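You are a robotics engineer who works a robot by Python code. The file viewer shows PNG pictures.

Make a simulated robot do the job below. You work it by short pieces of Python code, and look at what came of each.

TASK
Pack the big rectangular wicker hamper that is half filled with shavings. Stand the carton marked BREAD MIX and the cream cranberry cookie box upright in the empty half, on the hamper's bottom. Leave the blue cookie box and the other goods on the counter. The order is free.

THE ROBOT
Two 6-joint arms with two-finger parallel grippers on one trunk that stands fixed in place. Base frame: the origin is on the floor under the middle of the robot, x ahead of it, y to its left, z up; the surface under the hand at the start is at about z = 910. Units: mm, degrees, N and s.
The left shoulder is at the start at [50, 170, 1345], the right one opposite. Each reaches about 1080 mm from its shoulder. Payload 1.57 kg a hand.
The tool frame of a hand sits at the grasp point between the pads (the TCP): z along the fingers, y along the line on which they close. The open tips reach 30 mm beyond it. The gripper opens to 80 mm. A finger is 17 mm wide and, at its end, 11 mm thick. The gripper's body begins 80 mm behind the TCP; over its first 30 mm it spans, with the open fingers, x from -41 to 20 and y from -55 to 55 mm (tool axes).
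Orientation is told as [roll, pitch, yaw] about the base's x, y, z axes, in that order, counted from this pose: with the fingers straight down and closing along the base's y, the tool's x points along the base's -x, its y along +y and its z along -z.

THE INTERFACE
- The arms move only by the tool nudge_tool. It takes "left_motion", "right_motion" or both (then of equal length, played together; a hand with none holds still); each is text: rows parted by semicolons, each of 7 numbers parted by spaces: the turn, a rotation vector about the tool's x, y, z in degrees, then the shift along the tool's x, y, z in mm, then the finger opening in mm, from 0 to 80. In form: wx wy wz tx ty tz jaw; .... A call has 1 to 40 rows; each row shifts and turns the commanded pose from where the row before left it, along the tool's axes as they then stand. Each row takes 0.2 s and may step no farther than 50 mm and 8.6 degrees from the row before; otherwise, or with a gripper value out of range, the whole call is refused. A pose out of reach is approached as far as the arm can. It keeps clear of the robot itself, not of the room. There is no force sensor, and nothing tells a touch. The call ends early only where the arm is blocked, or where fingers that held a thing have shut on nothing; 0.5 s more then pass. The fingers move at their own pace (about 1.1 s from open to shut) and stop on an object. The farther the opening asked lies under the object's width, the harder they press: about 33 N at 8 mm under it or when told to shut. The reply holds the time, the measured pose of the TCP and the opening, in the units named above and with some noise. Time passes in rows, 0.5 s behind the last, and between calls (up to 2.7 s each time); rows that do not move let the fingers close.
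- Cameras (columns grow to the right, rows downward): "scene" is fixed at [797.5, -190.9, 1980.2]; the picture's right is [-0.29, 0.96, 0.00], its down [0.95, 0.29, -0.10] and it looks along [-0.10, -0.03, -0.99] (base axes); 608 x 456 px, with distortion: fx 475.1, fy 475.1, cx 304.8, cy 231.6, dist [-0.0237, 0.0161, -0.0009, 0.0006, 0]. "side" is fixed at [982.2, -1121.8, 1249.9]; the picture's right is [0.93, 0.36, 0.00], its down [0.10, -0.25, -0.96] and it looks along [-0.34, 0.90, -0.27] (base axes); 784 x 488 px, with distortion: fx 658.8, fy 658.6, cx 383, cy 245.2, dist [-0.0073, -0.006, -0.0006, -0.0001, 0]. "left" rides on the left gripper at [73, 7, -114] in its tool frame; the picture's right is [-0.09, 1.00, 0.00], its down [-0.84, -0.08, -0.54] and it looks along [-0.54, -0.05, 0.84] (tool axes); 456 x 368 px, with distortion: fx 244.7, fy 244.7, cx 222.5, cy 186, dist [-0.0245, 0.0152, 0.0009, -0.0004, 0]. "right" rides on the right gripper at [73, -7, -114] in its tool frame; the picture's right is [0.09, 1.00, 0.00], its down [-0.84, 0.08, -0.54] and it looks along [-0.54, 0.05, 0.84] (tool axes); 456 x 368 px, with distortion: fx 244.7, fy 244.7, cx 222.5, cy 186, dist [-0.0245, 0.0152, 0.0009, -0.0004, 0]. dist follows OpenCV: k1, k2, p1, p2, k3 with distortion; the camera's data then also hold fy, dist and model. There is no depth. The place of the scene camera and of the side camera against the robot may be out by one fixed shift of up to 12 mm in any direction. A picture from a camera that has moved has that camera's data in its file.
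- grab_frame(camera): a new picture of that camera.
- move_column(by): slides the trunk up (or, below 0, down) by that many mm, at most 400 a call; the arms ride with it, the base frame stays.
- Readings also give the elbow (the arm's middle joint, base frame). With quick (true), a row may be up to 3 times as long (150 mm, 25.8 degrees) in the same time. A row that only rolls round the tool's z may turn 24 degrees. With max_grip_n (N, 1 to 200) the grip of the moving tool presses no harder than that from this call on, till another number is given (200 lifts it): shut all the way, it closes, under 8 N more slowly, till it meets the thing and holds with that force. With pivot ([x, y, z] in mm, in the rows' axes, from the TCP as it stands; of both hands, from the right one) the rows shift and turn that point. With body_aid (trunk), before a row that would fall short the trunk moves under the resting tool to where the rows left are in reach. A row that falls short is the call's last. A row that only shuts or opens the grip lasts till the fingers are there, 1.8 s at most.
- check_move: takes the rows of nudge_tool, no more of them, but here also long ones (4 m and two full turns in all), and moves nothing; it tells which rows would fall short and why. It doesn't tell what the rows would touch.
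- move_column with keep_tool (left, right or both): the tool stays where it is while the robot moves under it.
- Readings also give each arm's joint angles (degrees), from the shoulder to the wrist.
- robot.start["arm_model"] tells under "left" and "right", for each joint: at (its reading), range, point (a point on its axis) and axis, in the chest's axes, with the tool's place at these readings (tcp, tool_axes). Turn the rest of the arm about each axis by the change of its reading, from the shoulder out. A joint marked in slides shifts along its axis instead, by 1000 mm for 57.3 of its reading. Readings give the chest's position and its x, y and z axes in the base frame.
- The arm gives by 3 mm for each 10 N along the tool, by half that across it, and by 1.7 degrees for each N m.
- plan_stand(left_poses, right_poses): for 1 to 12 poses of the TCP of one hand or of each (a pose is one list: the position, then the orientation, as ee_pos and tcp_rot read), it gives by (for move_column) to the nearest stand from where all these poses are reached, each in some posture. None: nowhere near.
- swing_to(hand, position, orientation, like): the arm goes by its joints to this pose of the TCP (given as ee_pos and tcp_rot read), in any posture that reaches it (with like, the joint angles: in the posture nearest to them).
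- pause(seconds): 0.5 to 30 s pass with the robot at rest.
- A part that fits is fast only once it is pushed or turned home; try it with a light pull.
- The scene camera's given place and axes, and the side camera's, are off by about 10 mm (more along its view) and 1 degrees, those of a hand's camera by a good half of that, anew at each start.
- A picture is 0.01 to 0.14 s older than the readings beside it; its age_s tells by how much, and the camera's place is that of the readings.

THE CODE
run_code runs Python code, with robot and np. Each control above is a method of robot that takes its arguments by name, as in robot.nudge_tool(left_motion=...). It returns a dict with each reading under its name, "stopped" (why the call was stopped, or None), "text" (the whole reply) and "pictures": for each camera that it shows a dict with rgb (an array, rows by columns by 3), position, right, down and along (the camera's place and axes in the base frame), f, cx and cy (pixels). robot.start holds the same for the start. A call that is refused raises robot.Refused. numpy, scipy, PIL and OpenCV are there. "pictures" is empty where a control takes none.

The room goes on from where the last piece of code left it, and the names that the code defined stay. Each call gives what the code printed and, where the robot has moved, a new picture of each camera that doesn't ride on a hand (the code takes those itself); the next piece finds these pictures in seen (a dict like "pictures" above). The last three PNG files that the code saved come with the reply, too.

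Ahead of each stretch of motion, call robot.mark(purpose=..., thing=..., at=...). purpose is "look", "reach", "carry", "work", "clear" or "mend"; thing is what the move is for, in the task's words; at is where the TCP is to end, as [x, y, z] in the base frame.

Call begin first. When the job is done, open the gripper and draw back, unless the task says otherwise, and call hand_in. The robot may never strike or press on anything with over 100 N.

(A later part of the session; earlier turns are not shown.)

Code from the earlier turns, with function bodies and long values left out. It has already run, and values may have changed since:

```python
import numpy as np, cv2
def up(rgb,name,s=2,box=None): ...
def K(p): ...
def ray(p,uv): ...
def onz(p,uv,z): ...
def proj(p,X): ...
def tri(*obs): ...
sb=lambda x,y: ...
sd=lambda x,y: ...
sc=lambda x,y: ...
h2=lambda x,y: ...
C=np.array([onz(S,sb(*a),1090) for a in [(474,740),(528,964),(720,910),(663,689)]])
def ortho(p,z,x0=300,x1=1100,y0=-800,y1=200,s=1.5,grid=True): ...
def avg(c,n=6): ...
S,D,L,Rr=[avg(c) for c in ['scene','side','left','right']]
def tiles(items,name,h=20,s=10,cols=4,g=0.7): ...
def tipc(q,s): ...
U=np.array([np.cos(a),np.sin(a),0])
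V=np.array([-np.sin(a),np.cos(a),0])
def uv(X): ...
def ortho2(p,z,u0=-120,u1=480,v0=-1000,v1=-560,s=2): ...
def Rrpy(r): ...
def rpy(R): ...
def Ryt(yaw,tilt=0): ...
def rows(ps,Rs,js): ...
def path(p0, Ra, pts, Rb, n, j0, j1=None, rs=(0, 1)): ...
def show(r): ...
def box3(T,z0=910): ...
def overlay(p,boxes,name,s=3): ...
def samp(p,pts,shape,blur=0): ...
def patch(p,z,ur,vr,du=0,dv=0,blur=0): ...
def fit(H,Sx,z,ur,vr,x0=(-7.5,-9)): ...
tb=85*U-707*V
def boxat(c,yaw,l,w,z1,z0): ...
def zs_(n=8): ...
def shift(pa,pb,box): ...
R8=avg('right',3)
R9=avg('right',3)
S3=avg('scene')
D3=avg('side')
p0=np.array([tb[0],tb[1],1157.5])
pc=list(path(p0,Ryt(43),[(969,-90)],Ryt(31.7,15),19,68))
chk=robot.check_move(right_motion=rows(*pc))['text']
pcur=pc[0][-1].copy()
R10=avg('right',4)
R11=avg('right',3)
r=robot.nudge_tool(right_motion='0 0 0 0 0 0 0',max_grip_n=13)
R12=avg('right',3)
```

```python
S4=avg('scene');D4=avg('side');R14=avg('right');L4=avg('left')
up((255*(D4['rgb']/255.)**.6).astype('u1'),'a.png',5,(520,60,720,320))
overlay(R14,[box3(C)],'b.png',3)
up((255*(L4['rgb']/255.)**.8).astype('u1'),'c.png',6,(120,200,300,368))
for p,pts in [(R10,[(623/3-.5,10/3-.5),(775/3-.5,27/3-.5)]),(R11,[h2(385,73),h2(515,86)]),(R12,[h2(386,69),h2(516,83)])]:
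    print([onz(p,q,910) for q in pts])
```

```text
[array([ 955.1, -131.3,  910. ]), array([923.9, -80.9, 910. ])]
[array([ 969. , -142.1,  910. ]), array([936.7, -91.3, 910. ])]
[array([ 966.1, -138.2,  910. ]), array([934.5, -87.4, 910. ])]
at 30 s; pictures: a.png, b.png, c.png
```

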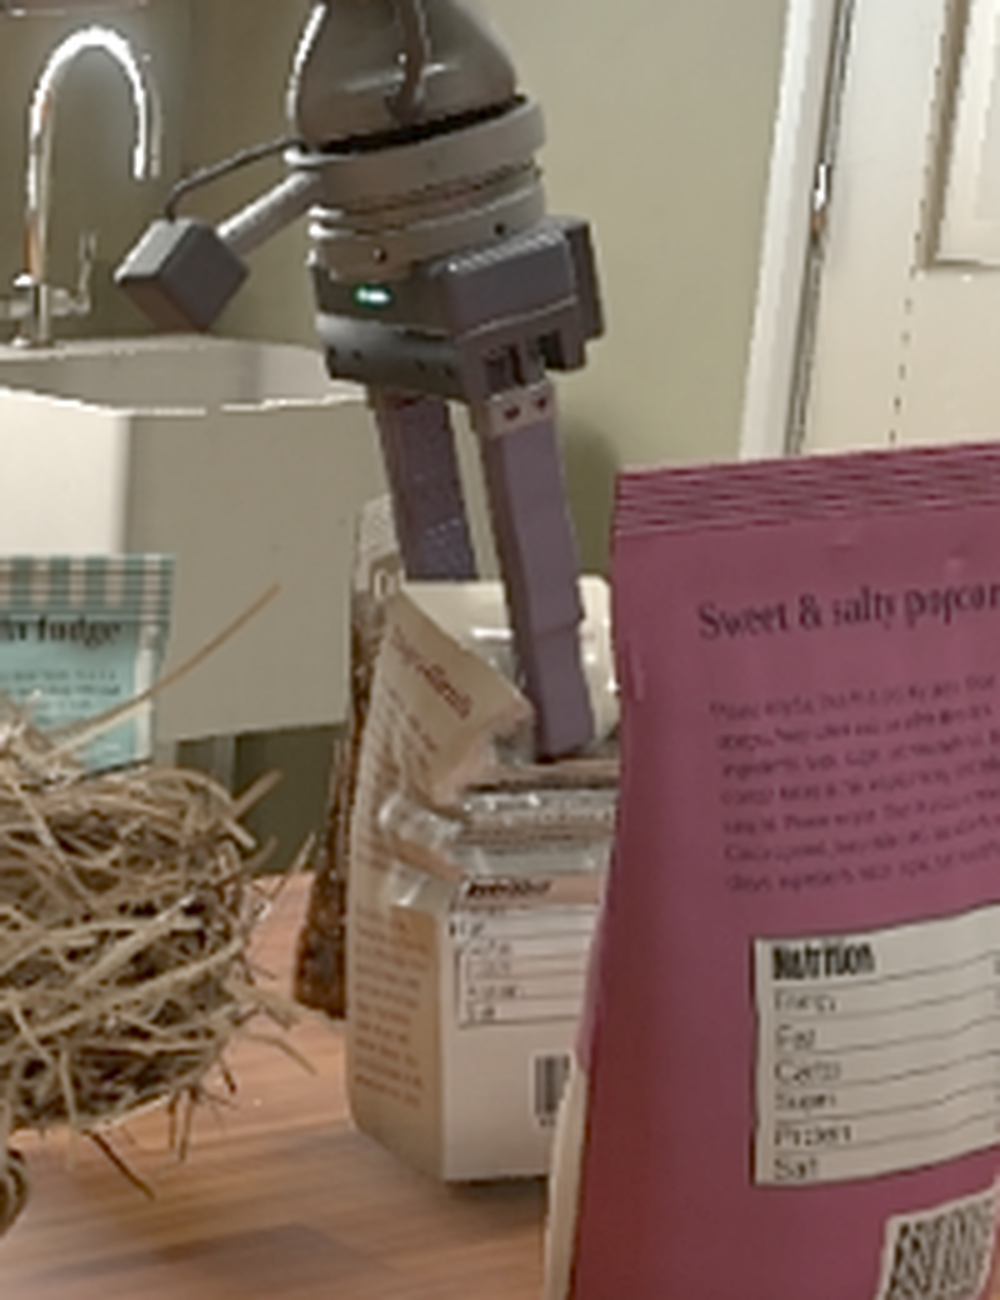

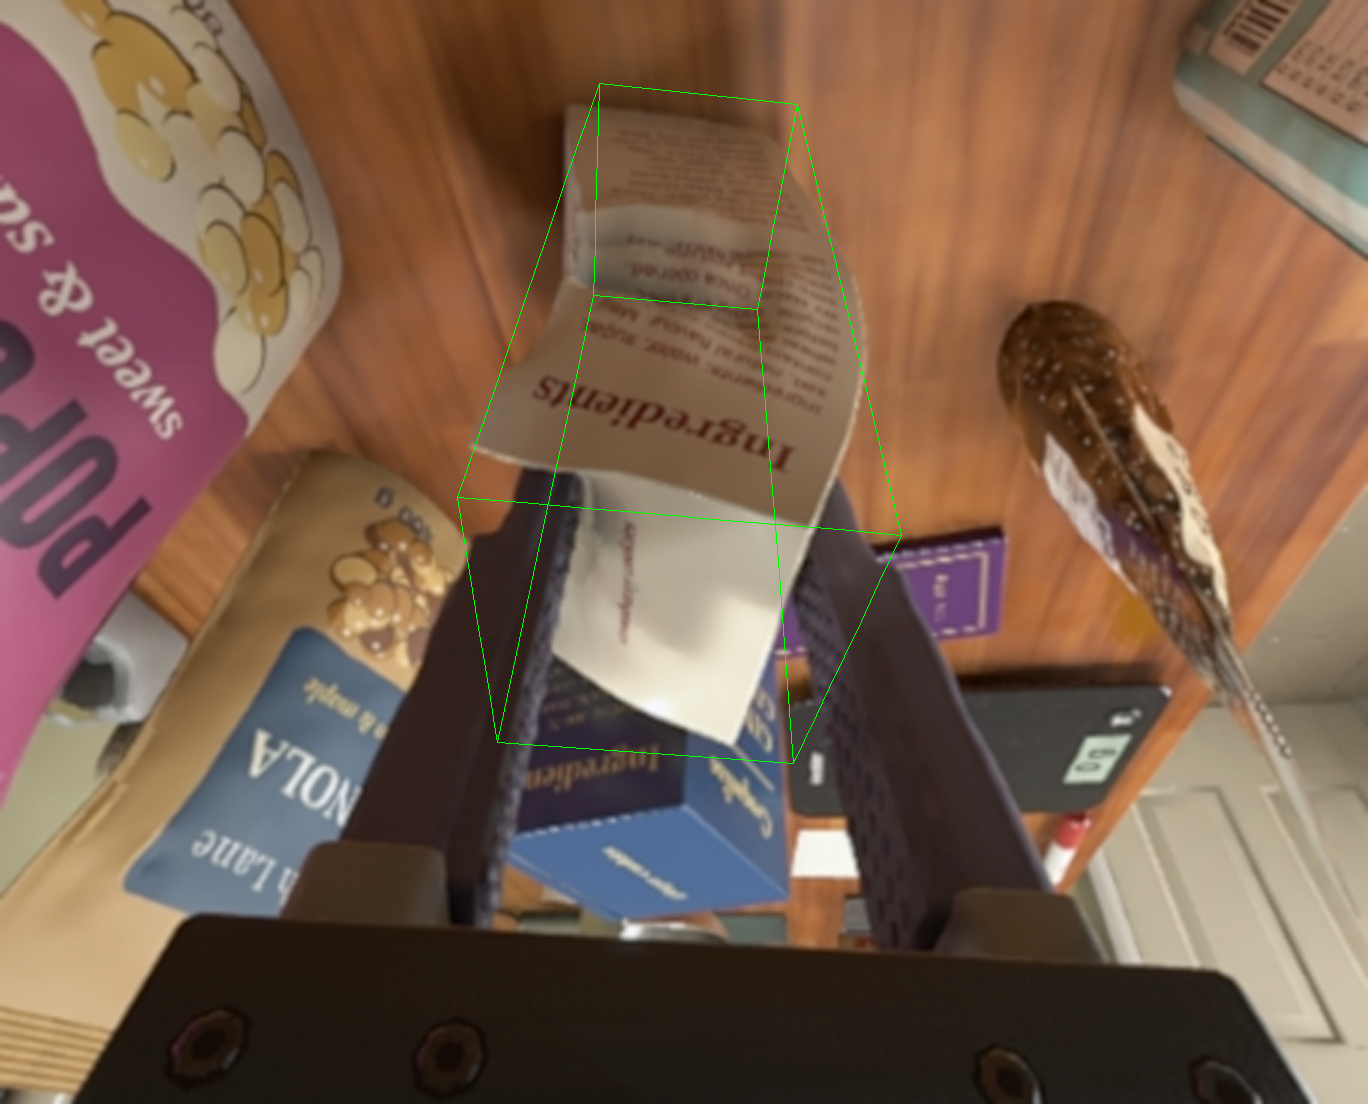

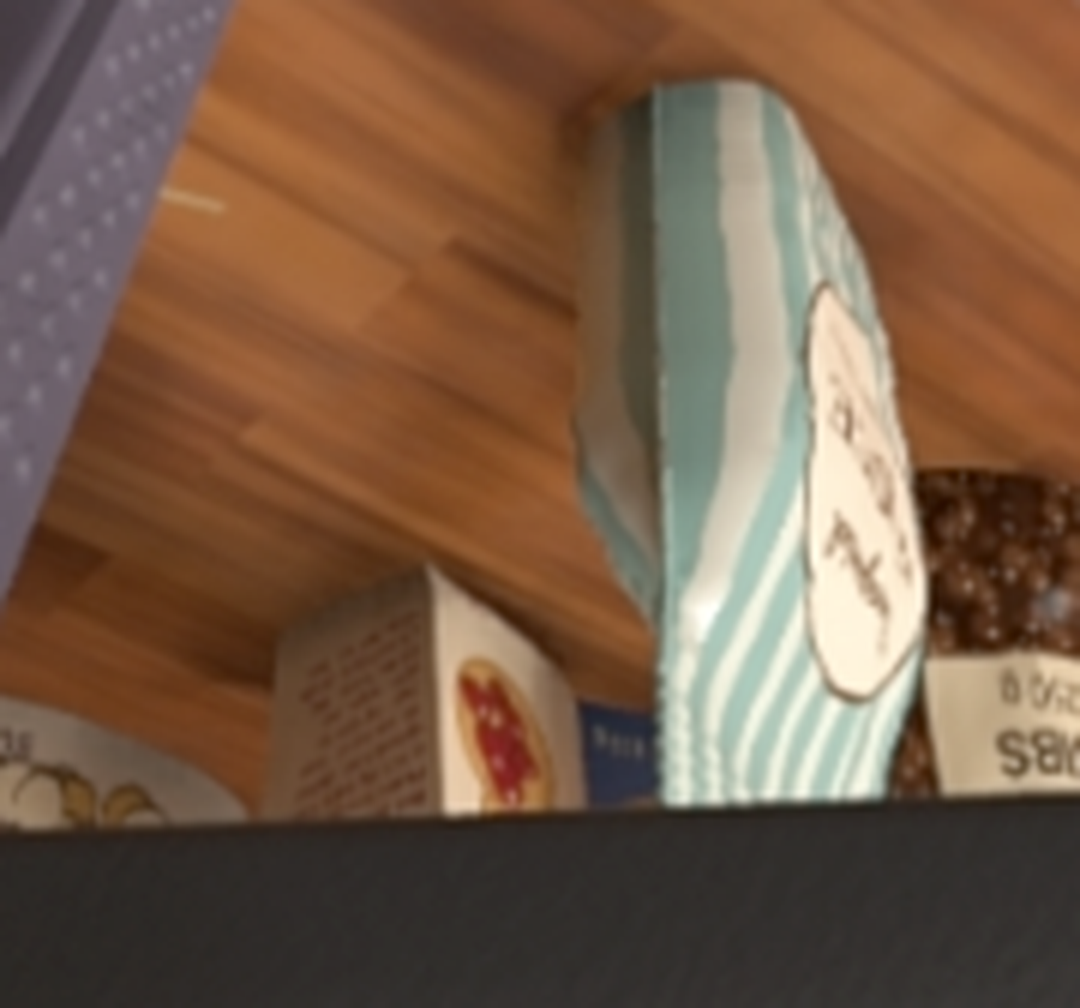

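```python
robot.mark(purpose='mend',thing='cream cranberry cookie box',at=[969,-90,1133])
r=robot.nudge_tool(right_motion='0 0 0 0 0 0 68'); show(r)
R15=avg('right',2)
r=robot.move_column(by=65); show(r)
R16=avg('right',4)
overlay(R15,[box3(C)],'a.png',2)
overlay(R16,[box3(C)],'b.png',3)
```

```text
t 30.5 stopped None
  right_ee_pos [965.9, -93.6, 1067.7]
  right_tcp_rot [-0.9, -15.3, 31.6]
  right_finger_gap 68.8
  right_joint angles [-3.3, 0.0, 13.4, 13.4, 6.6, -76.2, -29.1]
  left_ee_pos [633.2, -6.9, 1060.4]
  chest position [-0.3, -0.3, 1281.0]
  trunk travel left (down, up) [-787.0, 183.0]
t 31.9 stopped None
  right_ee_pos [969.5, -92.4, 1132.3]
  right_tcp_rot [0.1, -15.1, 31.5]
  right_finger_gap 68.4
  right_joint angles [-3.2, 0.0, 13.5, 13.5, 7.3, -76.8, -29.2]
  left_ee_pos [634.4, -8.8, 1124.8]
  chest position [2.3, -0.3, 1347.1]
  trunk travel left (down, up) [-852.0, 118.0]
at 32 s; pictures: scene, side, a.png, b.png
```

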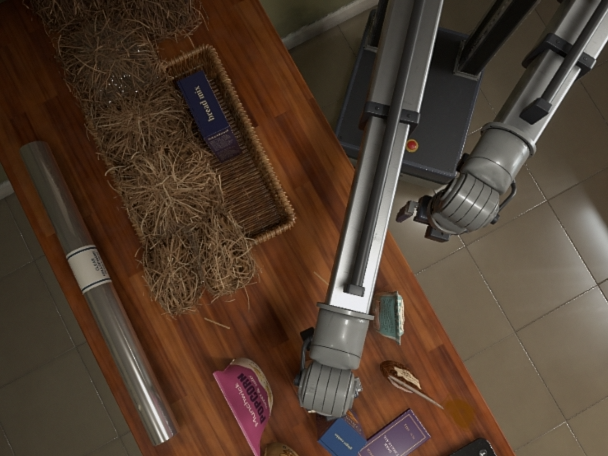

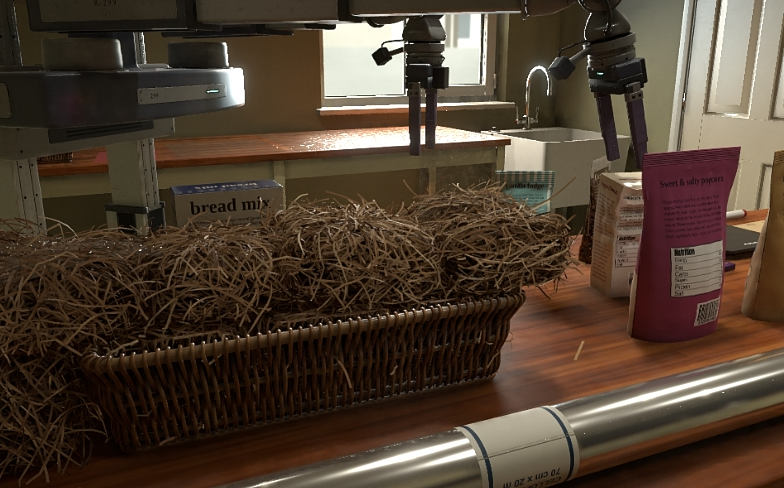

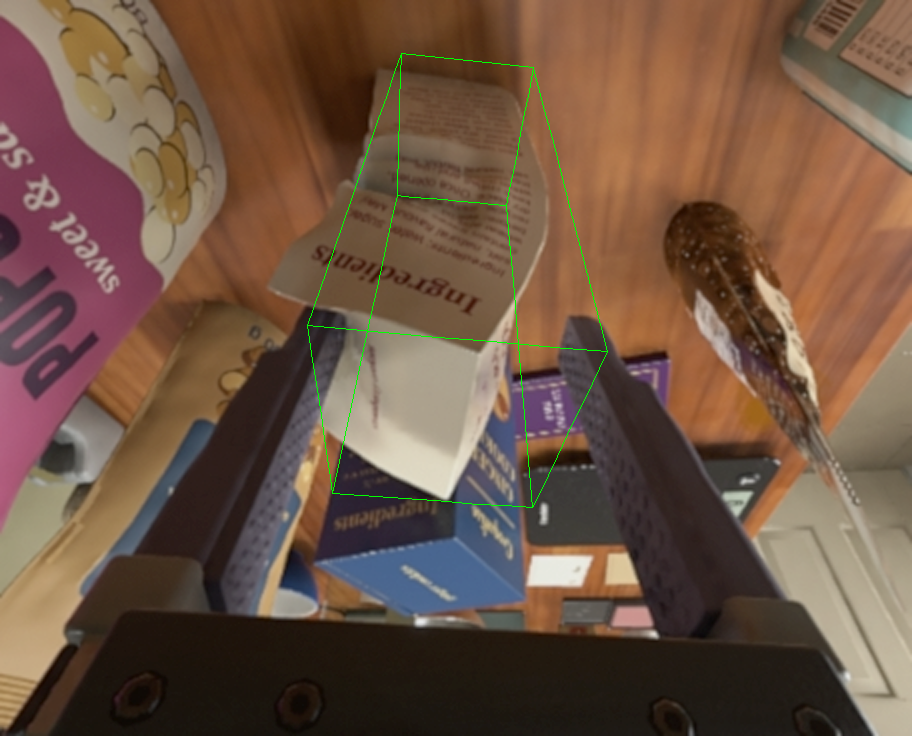

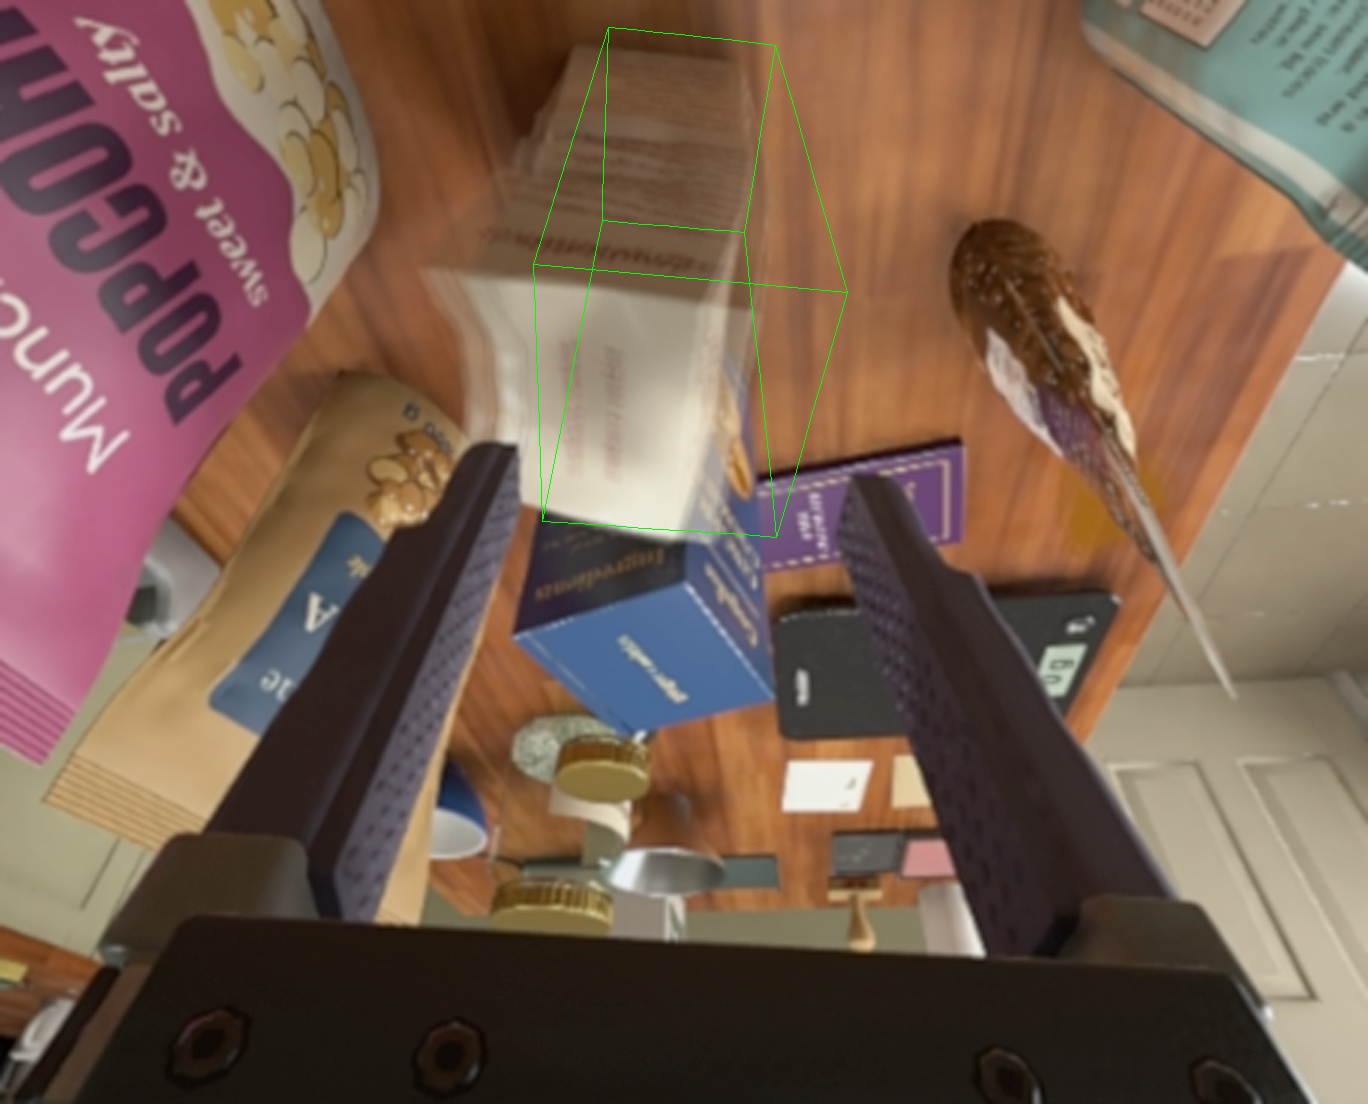

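```python
R17=avg('right',3);D5=avg('side',3)
overlay(R17,[box3(C)],'a.png',3)
up((255*(D5['rgb']/255.)**.6).astype('u1'),'b.png',5,(520,60,720,320))
```

```text
at 32 s; pictures: a.png, b.png
```

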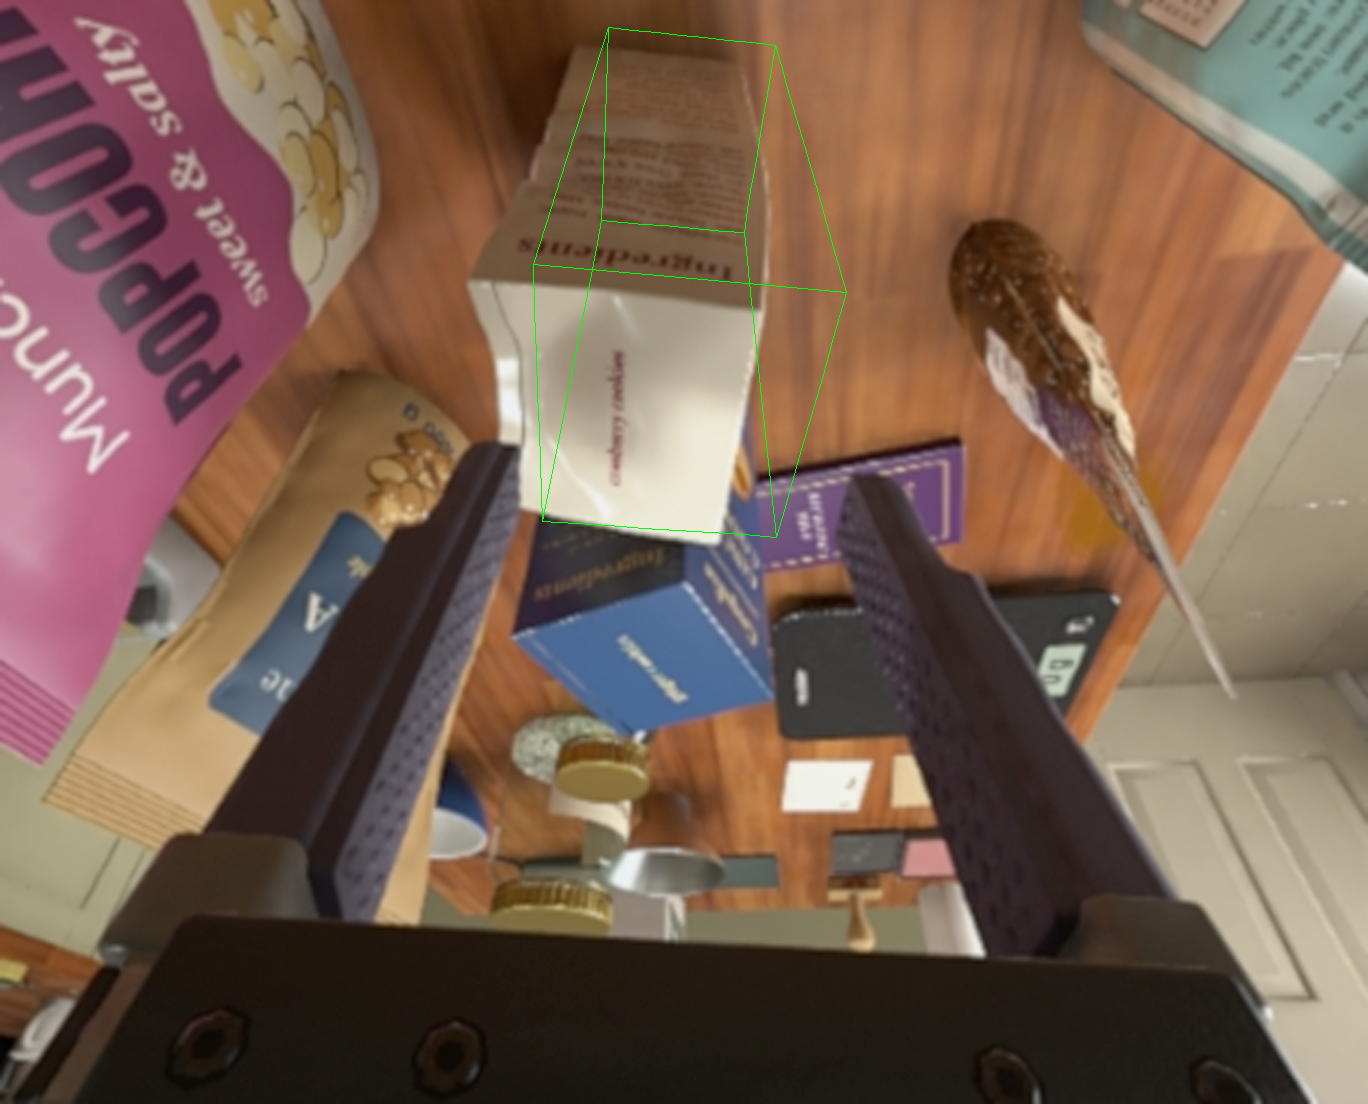

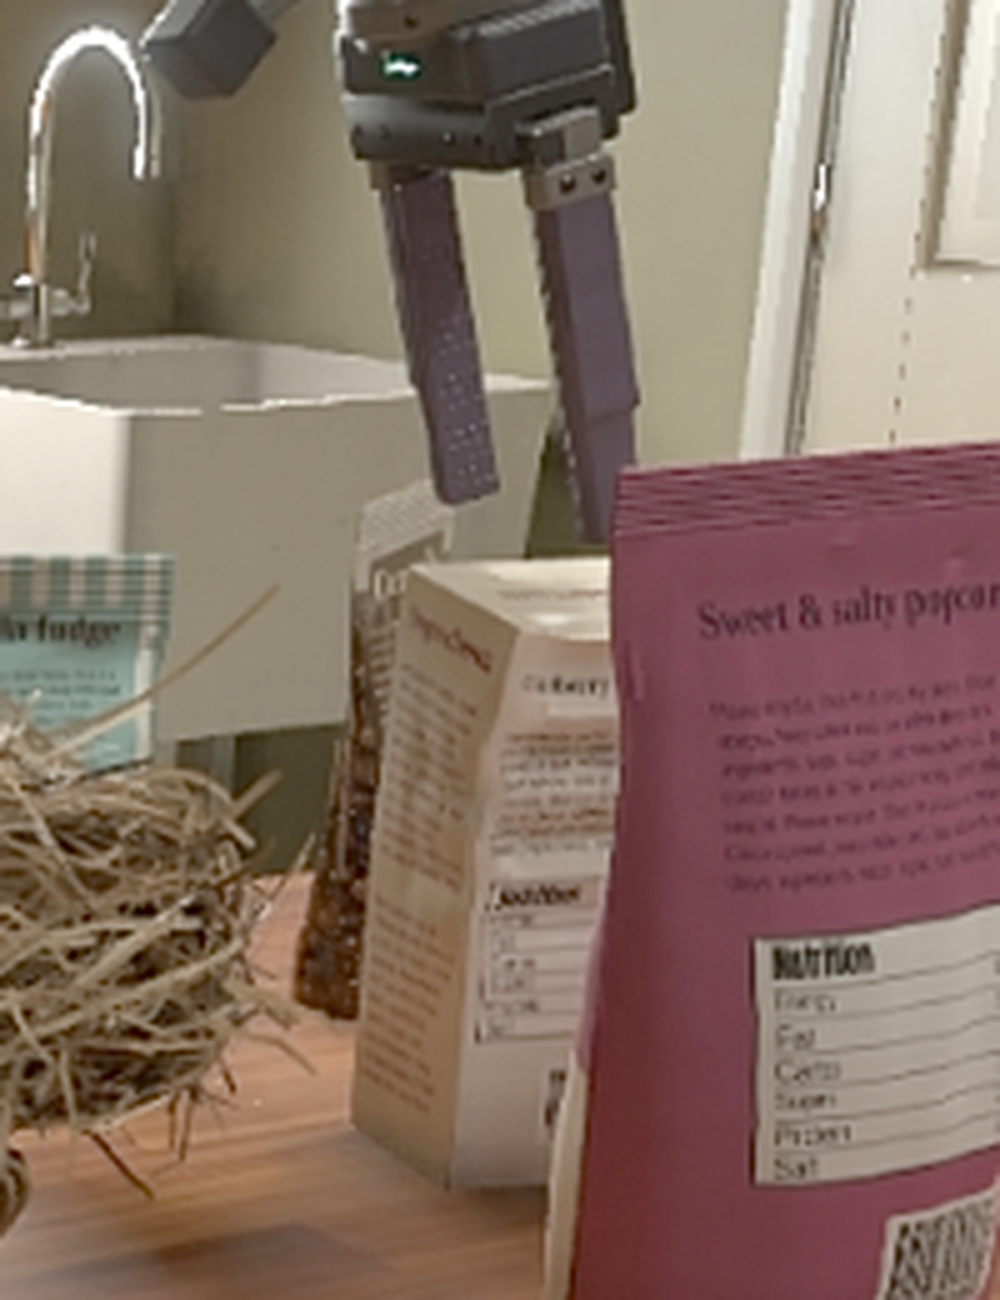

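```python
R18=avg('right',6)
print('rest?',shift(R17,R18,(165,75,250,100)))
h3=lambda x,y:(x/3-.5,y/3-.5)
s5=lambda x,y:(520+x/5-.5,60+y/5-.5)
a=np.radians(31.7);E=np.array([np.cos(a),np.sin(a),0]);N=np.array([-np.sin(a),np.cos(a),0])
en=lambda X:np.array([(X-pcur)@E,(X-pcur)@N,X[2]])
print('before',[en(onz(R10,h3(*q),1090)) for q in [(567,198),(835,227),(776,462),(567,443)]],[en(onz(R10,h3(*q),910)) for q in [(623,10),(775,27)]])
for q,d in [((469,283),(522,632)),((762,311),(414,565)),((721,545),(603,556)),((576,46),(450,1187)),((740,62),(353,1122))]:
    X,e=tri((R18,h3(*q)),(D5,s5(*d)));print(en(X),e)
print([en(onz(R18,h3(*q),1080)) for q in [(497,370),(500,440)]])
# did anything else move between the two hand pictures?
for nm,z,q0,q1 in [('choc corner',920,(947,408),(961,441)),('blue corner',1045,(685,507),(686,585))]:
    print(nm,tri((R10,h3(*q0)),(R18,h3(*q1)),(S,sb(*((1080,957) if z==920 else (660,1005))))),en(onz(R10,h3(*q0),z)),en(onz(R18,h3(*q1),z)))
print(en(R10['position']),en(R18['position']))
```

```text
rest? [-0.02, -0.0, 1.0]
before [array([ -33.8,  -27.4, 1090. ]), array([ -33.5,   32.2, 1090. ]), array([  35.3,   32.3, 1090. ]), array([  34.9,  -28.4, 1090. ])] [array([-33.5, -27.9, 910. ]), array([-33.6,  31.5, 910. ])]
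[ -23.3  -46.9 1079.1] [0.3, 0.3]
[ -26.4   12.7 1088.1] [1.2, 1.2]
[  38.4   14.2 1089.3] [0.6, 0.6]
[-27.1 -43.2 911.1] [0.4, 0.4]
[-27.6  16.1 911.5] [0.6, 0.6]
[array([  -2.9,  -42.8, 1080. ]), array([  17.5,  -43.8, 1080. ])]
choc corner (array([994.4, 108.2, 921.5]), [1.5, 1.3, 1.8]) [127.1 157.6 920. ] [125.2 155.8 920. ]
blue corner (array([1013.7,  -55.5, 1090.1]), [2.0, 0.8, 2.8]) [  99.3   11.7 1045. ] [ 108.9   11.8 1045. ]
[-101.3   -6.2 1255.2] [-100.7   -8.8 1222.6]
at 32 s; pictures: none, as the robot has not moved
```

```python
p1=pcur+2*E-17*N
robot.mark(purpose='mend',thing='cream cranberry cookie box',at=[float(p1[0]),float(p1[1]),1064])
p0=np.array([pcur[0],pcur[1],1133.])
pc=path(p0,Ryt(31.7,15),[p1],Ryt(32.2,15),3,80)
chk=robot.check_move(right_motion=rows(*pc))['text'];print(chk)
assert 'every row' in chk
r=robot.nudge_tool(right_motion=rows(*pc)); show(r)
R19=avg('right',3)
def topedges(p,row):
    g=p['rgb'][row,:,:].astype(float); m=(g[:,2]>120)&(g[:,1]>135); m[:150]=False; m[300:]=False
    i=np.where(m)[0]; return i.min(),i.max()
lo,hi=topedges(R19,110); 
Rt=Ryt(32.2,15)
off=[(onz(R19,(u,110),z)-R19['position'])@Rt[:,1]-10.2 for u,z in ((lo,1080),(hi,1088))];print(lo,hi,off)
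overlay(R19,[],'a.png',2)
assert off[0]>-35 and off[1]<35
r=robot.move_column(by=-27); show(r)
R20=avg('right',3)
overlay(R20,[],'b.png',3)
```

```text
right hand would fall short: row 2 (row 2: joint 2, 3 at its end (1 is at the shoulder); short by 6.0 mm and 0.0 degrees; no clear posture reaches the last pose from here; with body_aid the robot looks for a place from which the rows are in reach)
Traceback (most recent call last):
  File "code23", line 7, in <module>
    assert 'every row' in chk
           ^^^^^^^^^^^^^^^^^^
AssertionError
at 32 s; pictures: scene, side
```

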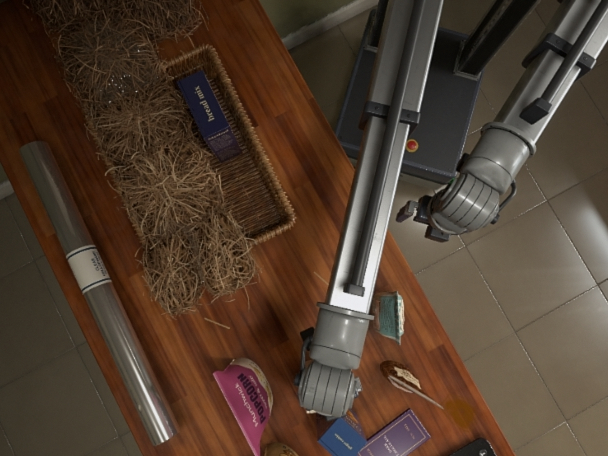

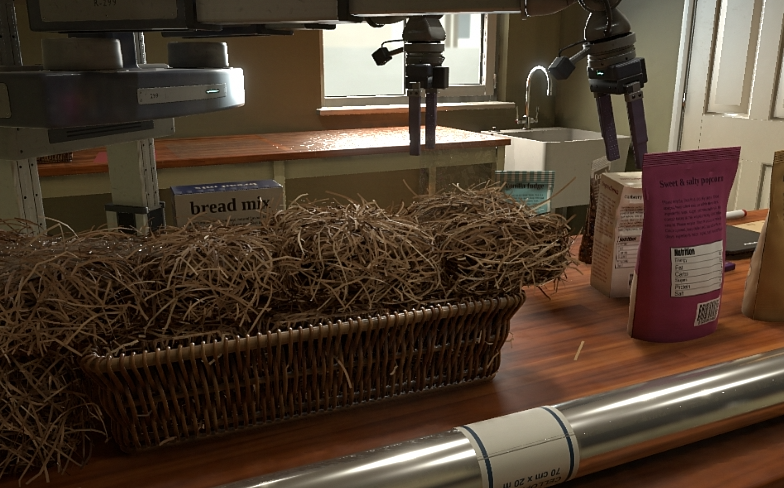

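```python
Rt=Ryt(32.2,21)
pc=path(p0,Ryt(31.7,15),[p1],Rt,4,80)
chk=robot.check_move(right_motion=rows(*pc))['text'];print(chk,pc[0][-1])
assert 'every row' in chk
r=robot.nudge_tool(right_motion=rows(*pc)); show(r)
p1=pc[0][-1].copy()
R19=avg('right',3)
def topedges(p,row):
    g=p['rgb'][row,:,:].astype(float); m=(g[:,2]>120)&(g[:,1]>135); m[:150]=False; m[300:]=False
    i=np.where(m)[0]; return i.min(),i.max()
row=int(proj(R19,[p1[0],p1[1],1085])[0,1])
lo,hi=topedges(R19,row)
off=[(onz(R19,(u,row),z)-R19['position'])@Rt[:,1]-10.2 for u,z in ((lo,1080),(hi,1088))];print(row,lo,hi,off)
overlay(R19,[],'a.png',2)
assert -35<off[0]<-20 and 20<off[1]<36 and r['right_finger_gap']>78
r=robot.move_column(by=-35); show(r)
R20=avg('right',3)
overlay(R20,[],'b.png',3)
```

```text
every row is in reach [ 979.6 -103.4 1140.1]
t 34.1 stopped None
  right_ee_pos [979.2, -105.6, 1140.1]
  right_tcp_rot [-0.1, -21.0, 32.2]
  right_finger_gap 79.8
  right_joint angles [-1.5, 0.0, 13.2, 13.2, 11.0, -71.9, -32.4]
  left_ee_pos [634.2, -8.8, 1125.0]
  chest position [2.1, -0.4, 1347.1]
  trunk travel left (down, up) [-852.0, 118.0]
123 187 272 [np.float64(-30.786277922390926), np.float64(27.448254027391382)]
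t 35.2 stopped None
  right_ee_pos [977.6, -104.3, 1105.2]
  right_tcp_rot [-0.1, -21.0, 32.2]
  right_finger_gap 79.8
  right_joint angles [-1.6, 0.0, 13.2, 13.2, 11.0, -71.9, -32.3]
  left_ee_pos [633.8, -7.8, 1090.4]
  chest position [1.2, -1.3, 1311.5]
  trunk travel left (down, up) [-817.0, 153.0]
at 35 s; pictures: scene, side, a.png, b.png
```

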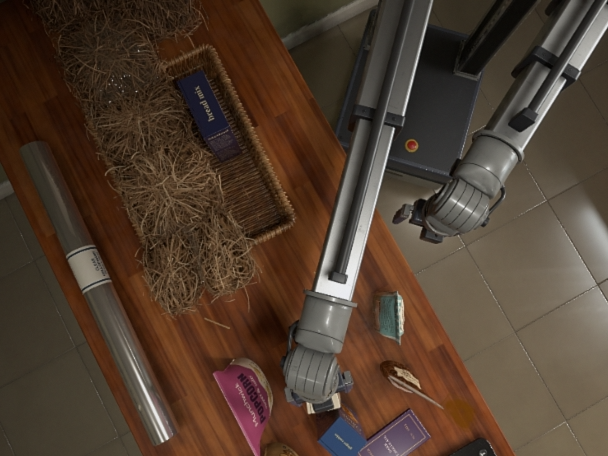

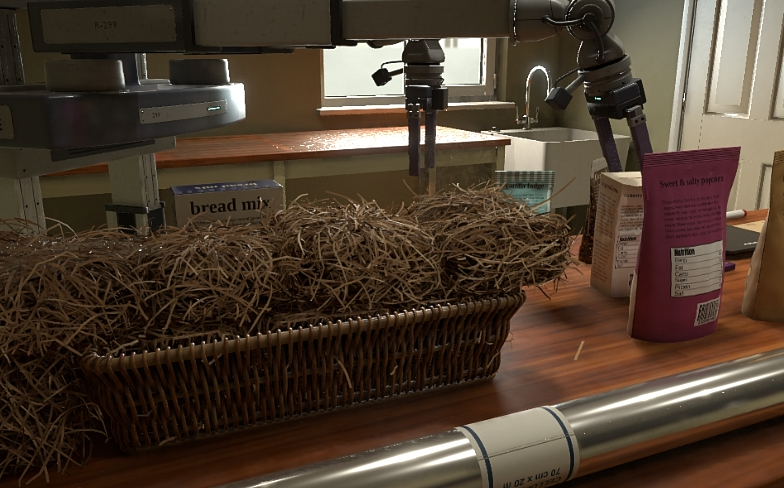

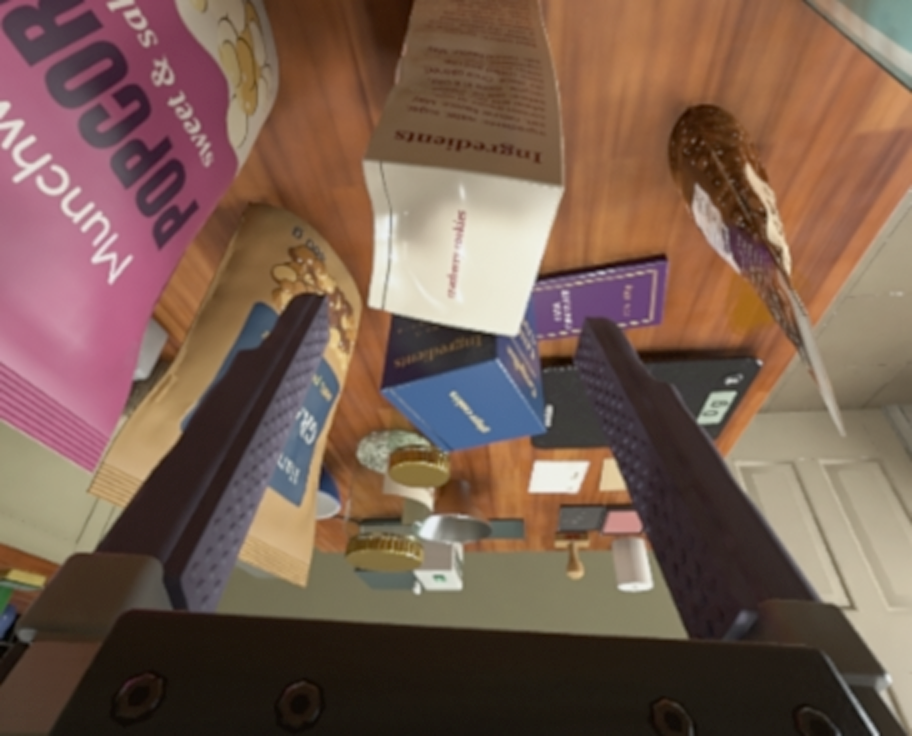

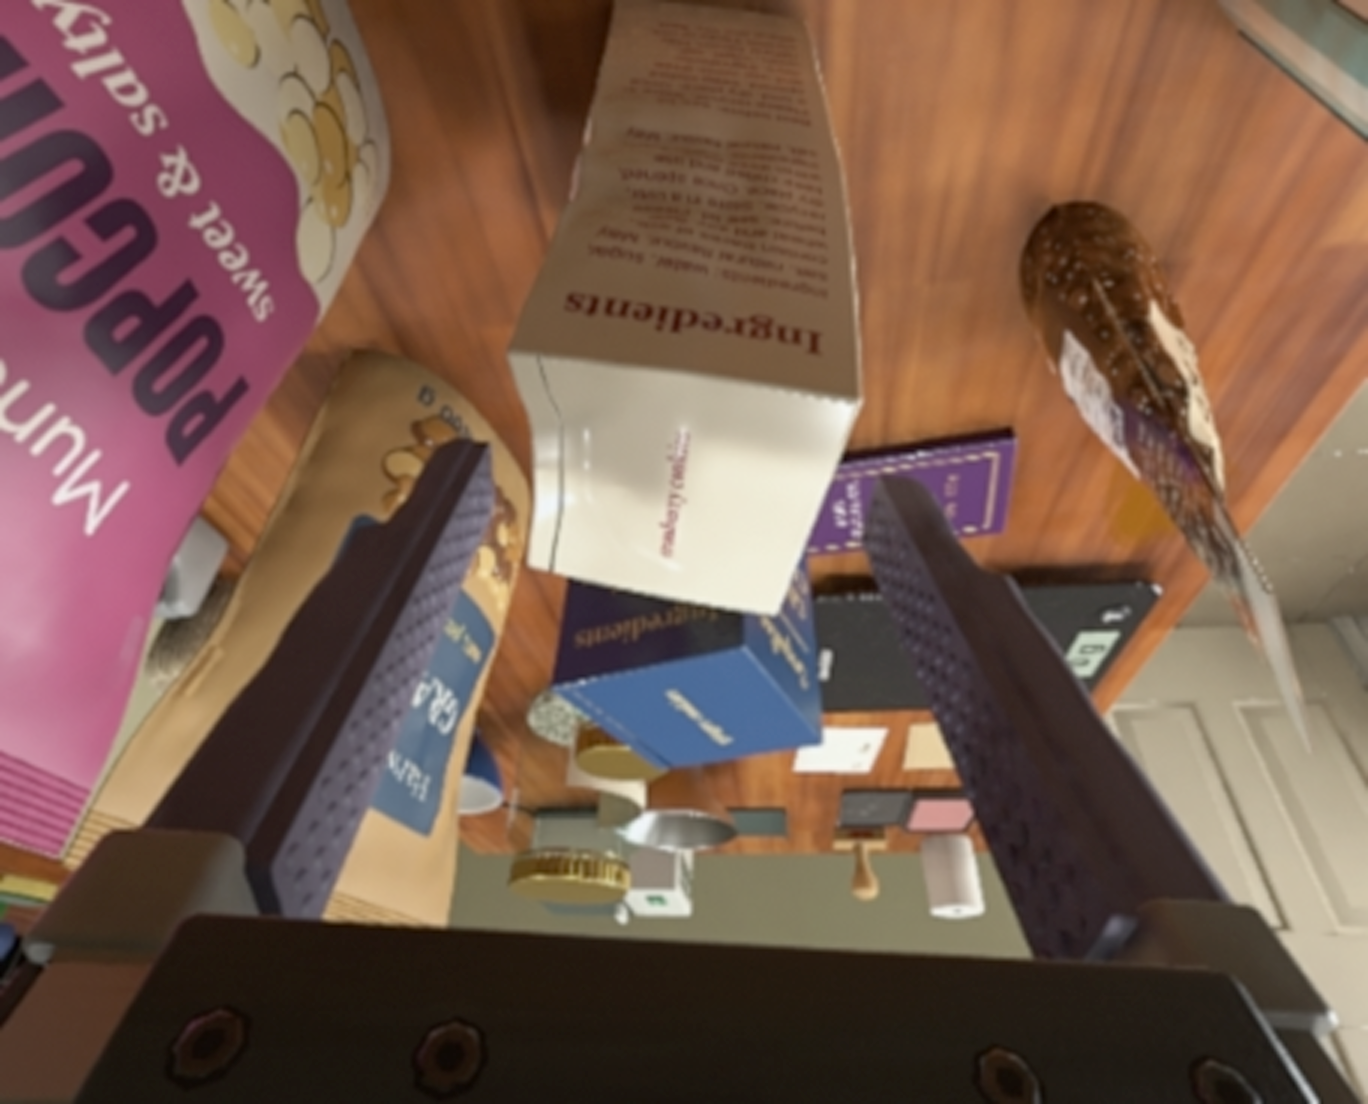

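```python
print('cam in side',proj(D,R20['position']),R20['position'])
r=robot.move_column(by=-38); show(r)
R21=avg('right',3)
overlay(R21,[],'a.png',2)
assert abs(r['right_tcp_rot'][0])<.6
r=robot.nudge_tool(right_motion='0 0 0 0 0 0 0',max_grip_n=13); show(r)
R22=avg('right',3)
overlay(R22,[],'b.png',2)
```

```text
cam in side [[567.3 110.4]] [ 890.6 -166.8 1183.3]
t 36.4 stopped None
  right_ee_pos [978.2, -104.4, 1067.1]
  right_tcp_rot [-0.1, -21.1, 32.3]
  right_finger_gap 79.8
  right_joint angles [-1.6, 0.0, 13.2, 13.2, 11.0, -71.9, -32.4]
  left_ee_pos [632.1, -7.1, 1052.4]
  chest position [-0.0, -0.3, 1273.9]
  trunk travel left (down, up) [-779.0, 191.0]
t 38.6 stopped None
  right_ee_pos [978.8, -104.0, 1067.0]
  right_tcp_rot [0.2, -21.0, 32.1]
  right_finger_gap 49.1
  right_joint angles [-1.5, 0.0, 13.2, 13.2, 11.2, -72.1, -32.3]
  left_ee_pos [633.6, -6.3, 1052.8]
  chest position [2.0, 0.0, 1272.3]
  trunk travel left (down, up) [-779.0, 191.0]
at 39 s; pictures: scene, side, a.png, b.png
```

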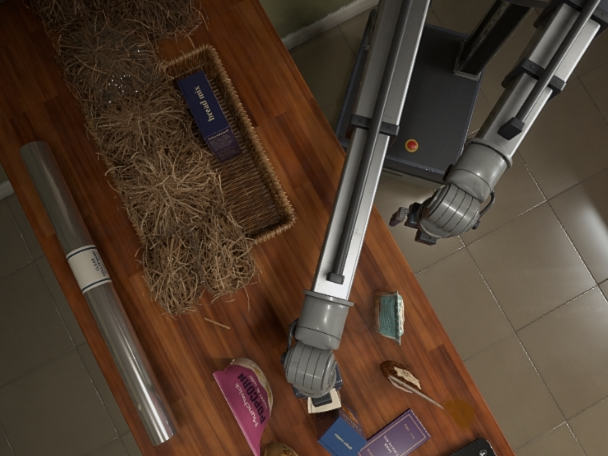

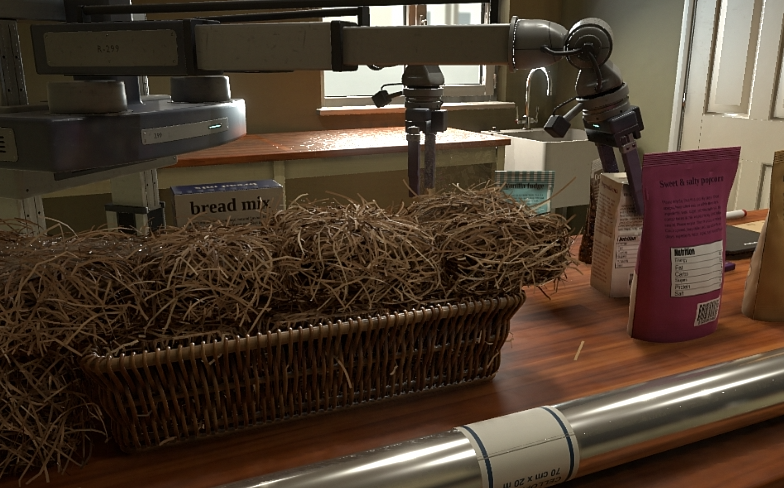

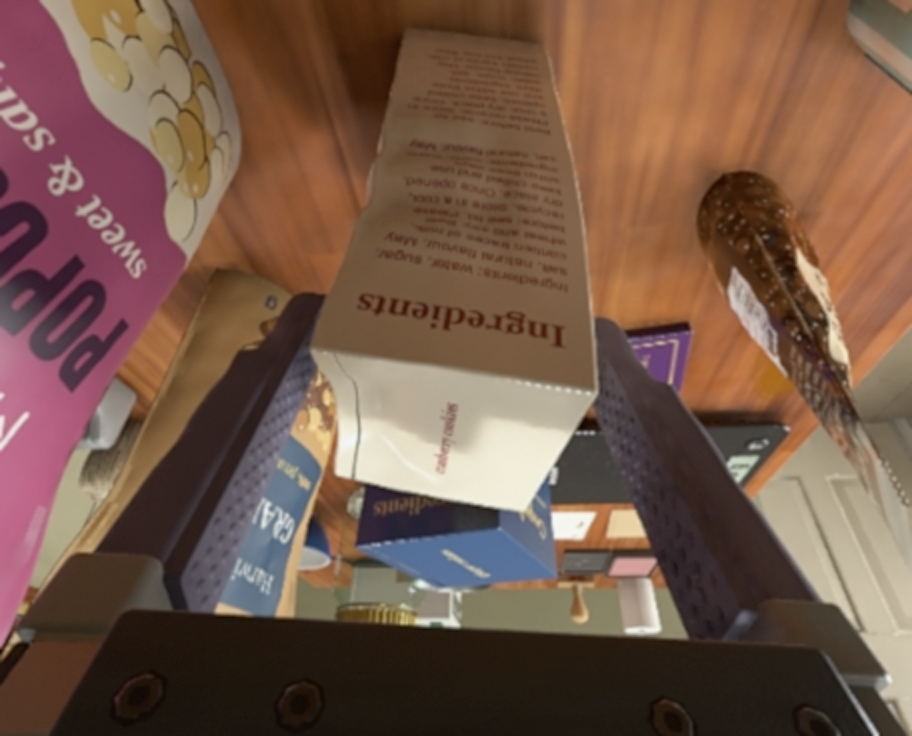

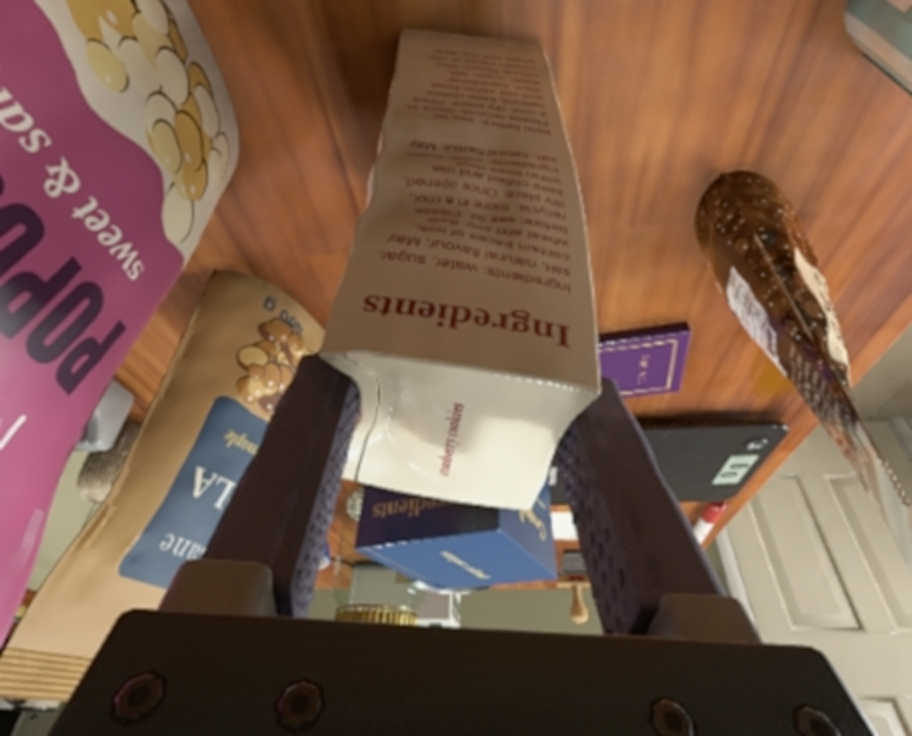

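```python
tc=222*U-704*V
robot.mark(purpose='carry',thing='cream cranberry cookie box',at=[float(tc[0]),float(tc[1]),1075])
r=robot.move_column(by=147); show(r)
R23=avg('right',2)
sh=shift(R22,R23,(180,140,290,180));print('slip',sh)
overlay(R23,[],'a.png',2)
assert r['right_finger_gap']>40 and abs(sh[1])<6
p0=np.array([p1[0],p1[1],1067+147.])
pc=path(p0,Rt,[450*U-698*V,tc],Ryt(43,21),17,0,rs=(0,.5))
r=robot.nudge_tool(right_motion=rows(*pc),max_grip_n=10); show(r)
R24=avg('right',3);S6=avg('scene',3)
print('slip',shift(R23,R24,(180,140,290,180)))
cc=tc+5*U
overlay(R24,[boxat(cc,43,68,60,1057,918)],'b.png',2.5)
overlay(S6,[boxat(cc,43,68,60,1057,918)],'c.png',2.5)
```

```text
t 40.6 stopped None
  right_ee_pos [978.5, -104.5, 1213.0]
  right_tcp_rot [0.1, -21.0, 32.0]
  right_finger_gap 48.0
  right_joint angles [-1.6, 0.0, 13.2, 13.2, 11.0, -72.1, -32.3]
  left_ee_pos [634.1, -6.4, 1200.0]
  chest position [1.8, 0.3, 1421.2]
  trunk travel left (down, up) [-926.0, 44.0]
Traceback (most recent call last):
  File "code26", line 6, in <module>
    sh=shift(R22,R23,(180,140,290,180));print('slip',sh)
  File "code15", line 7, in shift
    c,W=cv2.findTransformECC(g[0],g[1],W,cv2.MOTION_TRANSLATION,(3,100,1e-6),None,1)
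        ~~~~~~~~~~~~~~~~~~~~^^^^^^^^^^^^^^^^^^^^^^^^^^^^^^^^^^^^^^^^^^^^^^^^^^^^^^^^
cv2.error: OpenCV(4.12.0) /io/opencv/modules/video/src/ecc.cpp:589: error: (-7:Iterations do not converge) The algorithm stopped before its convergence. The correlation is going to be minimized. Images may be uncorrelated or non-overlapped in function 'findTransformECC'
at 41 s; pictures: scene, side
```

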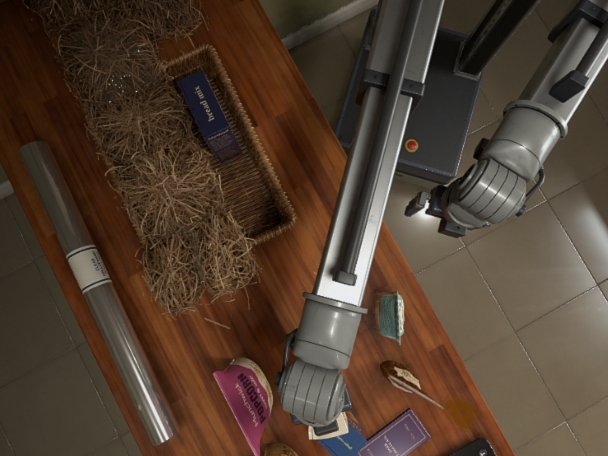

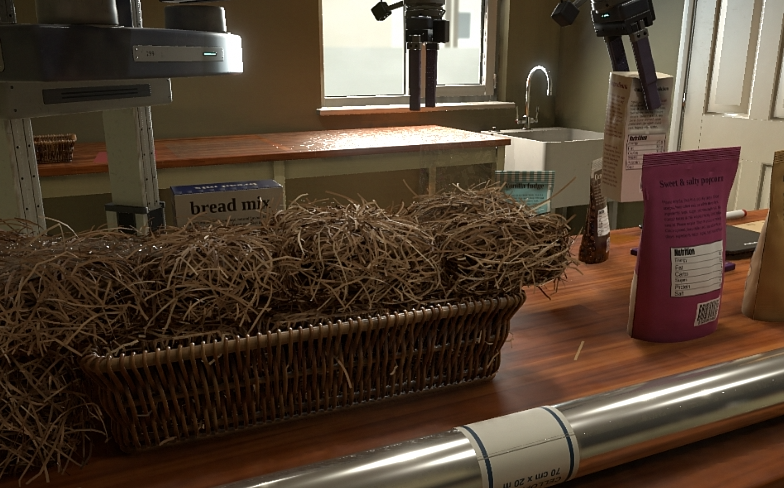

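```python
R23=avg('right',3)
up(np.hstack([R22['rgb'][:300,130:330],R23['rgb'][:300,130:330]]),'a.png',3.5)
```

```text
at 41 s; pictures: a.png
```

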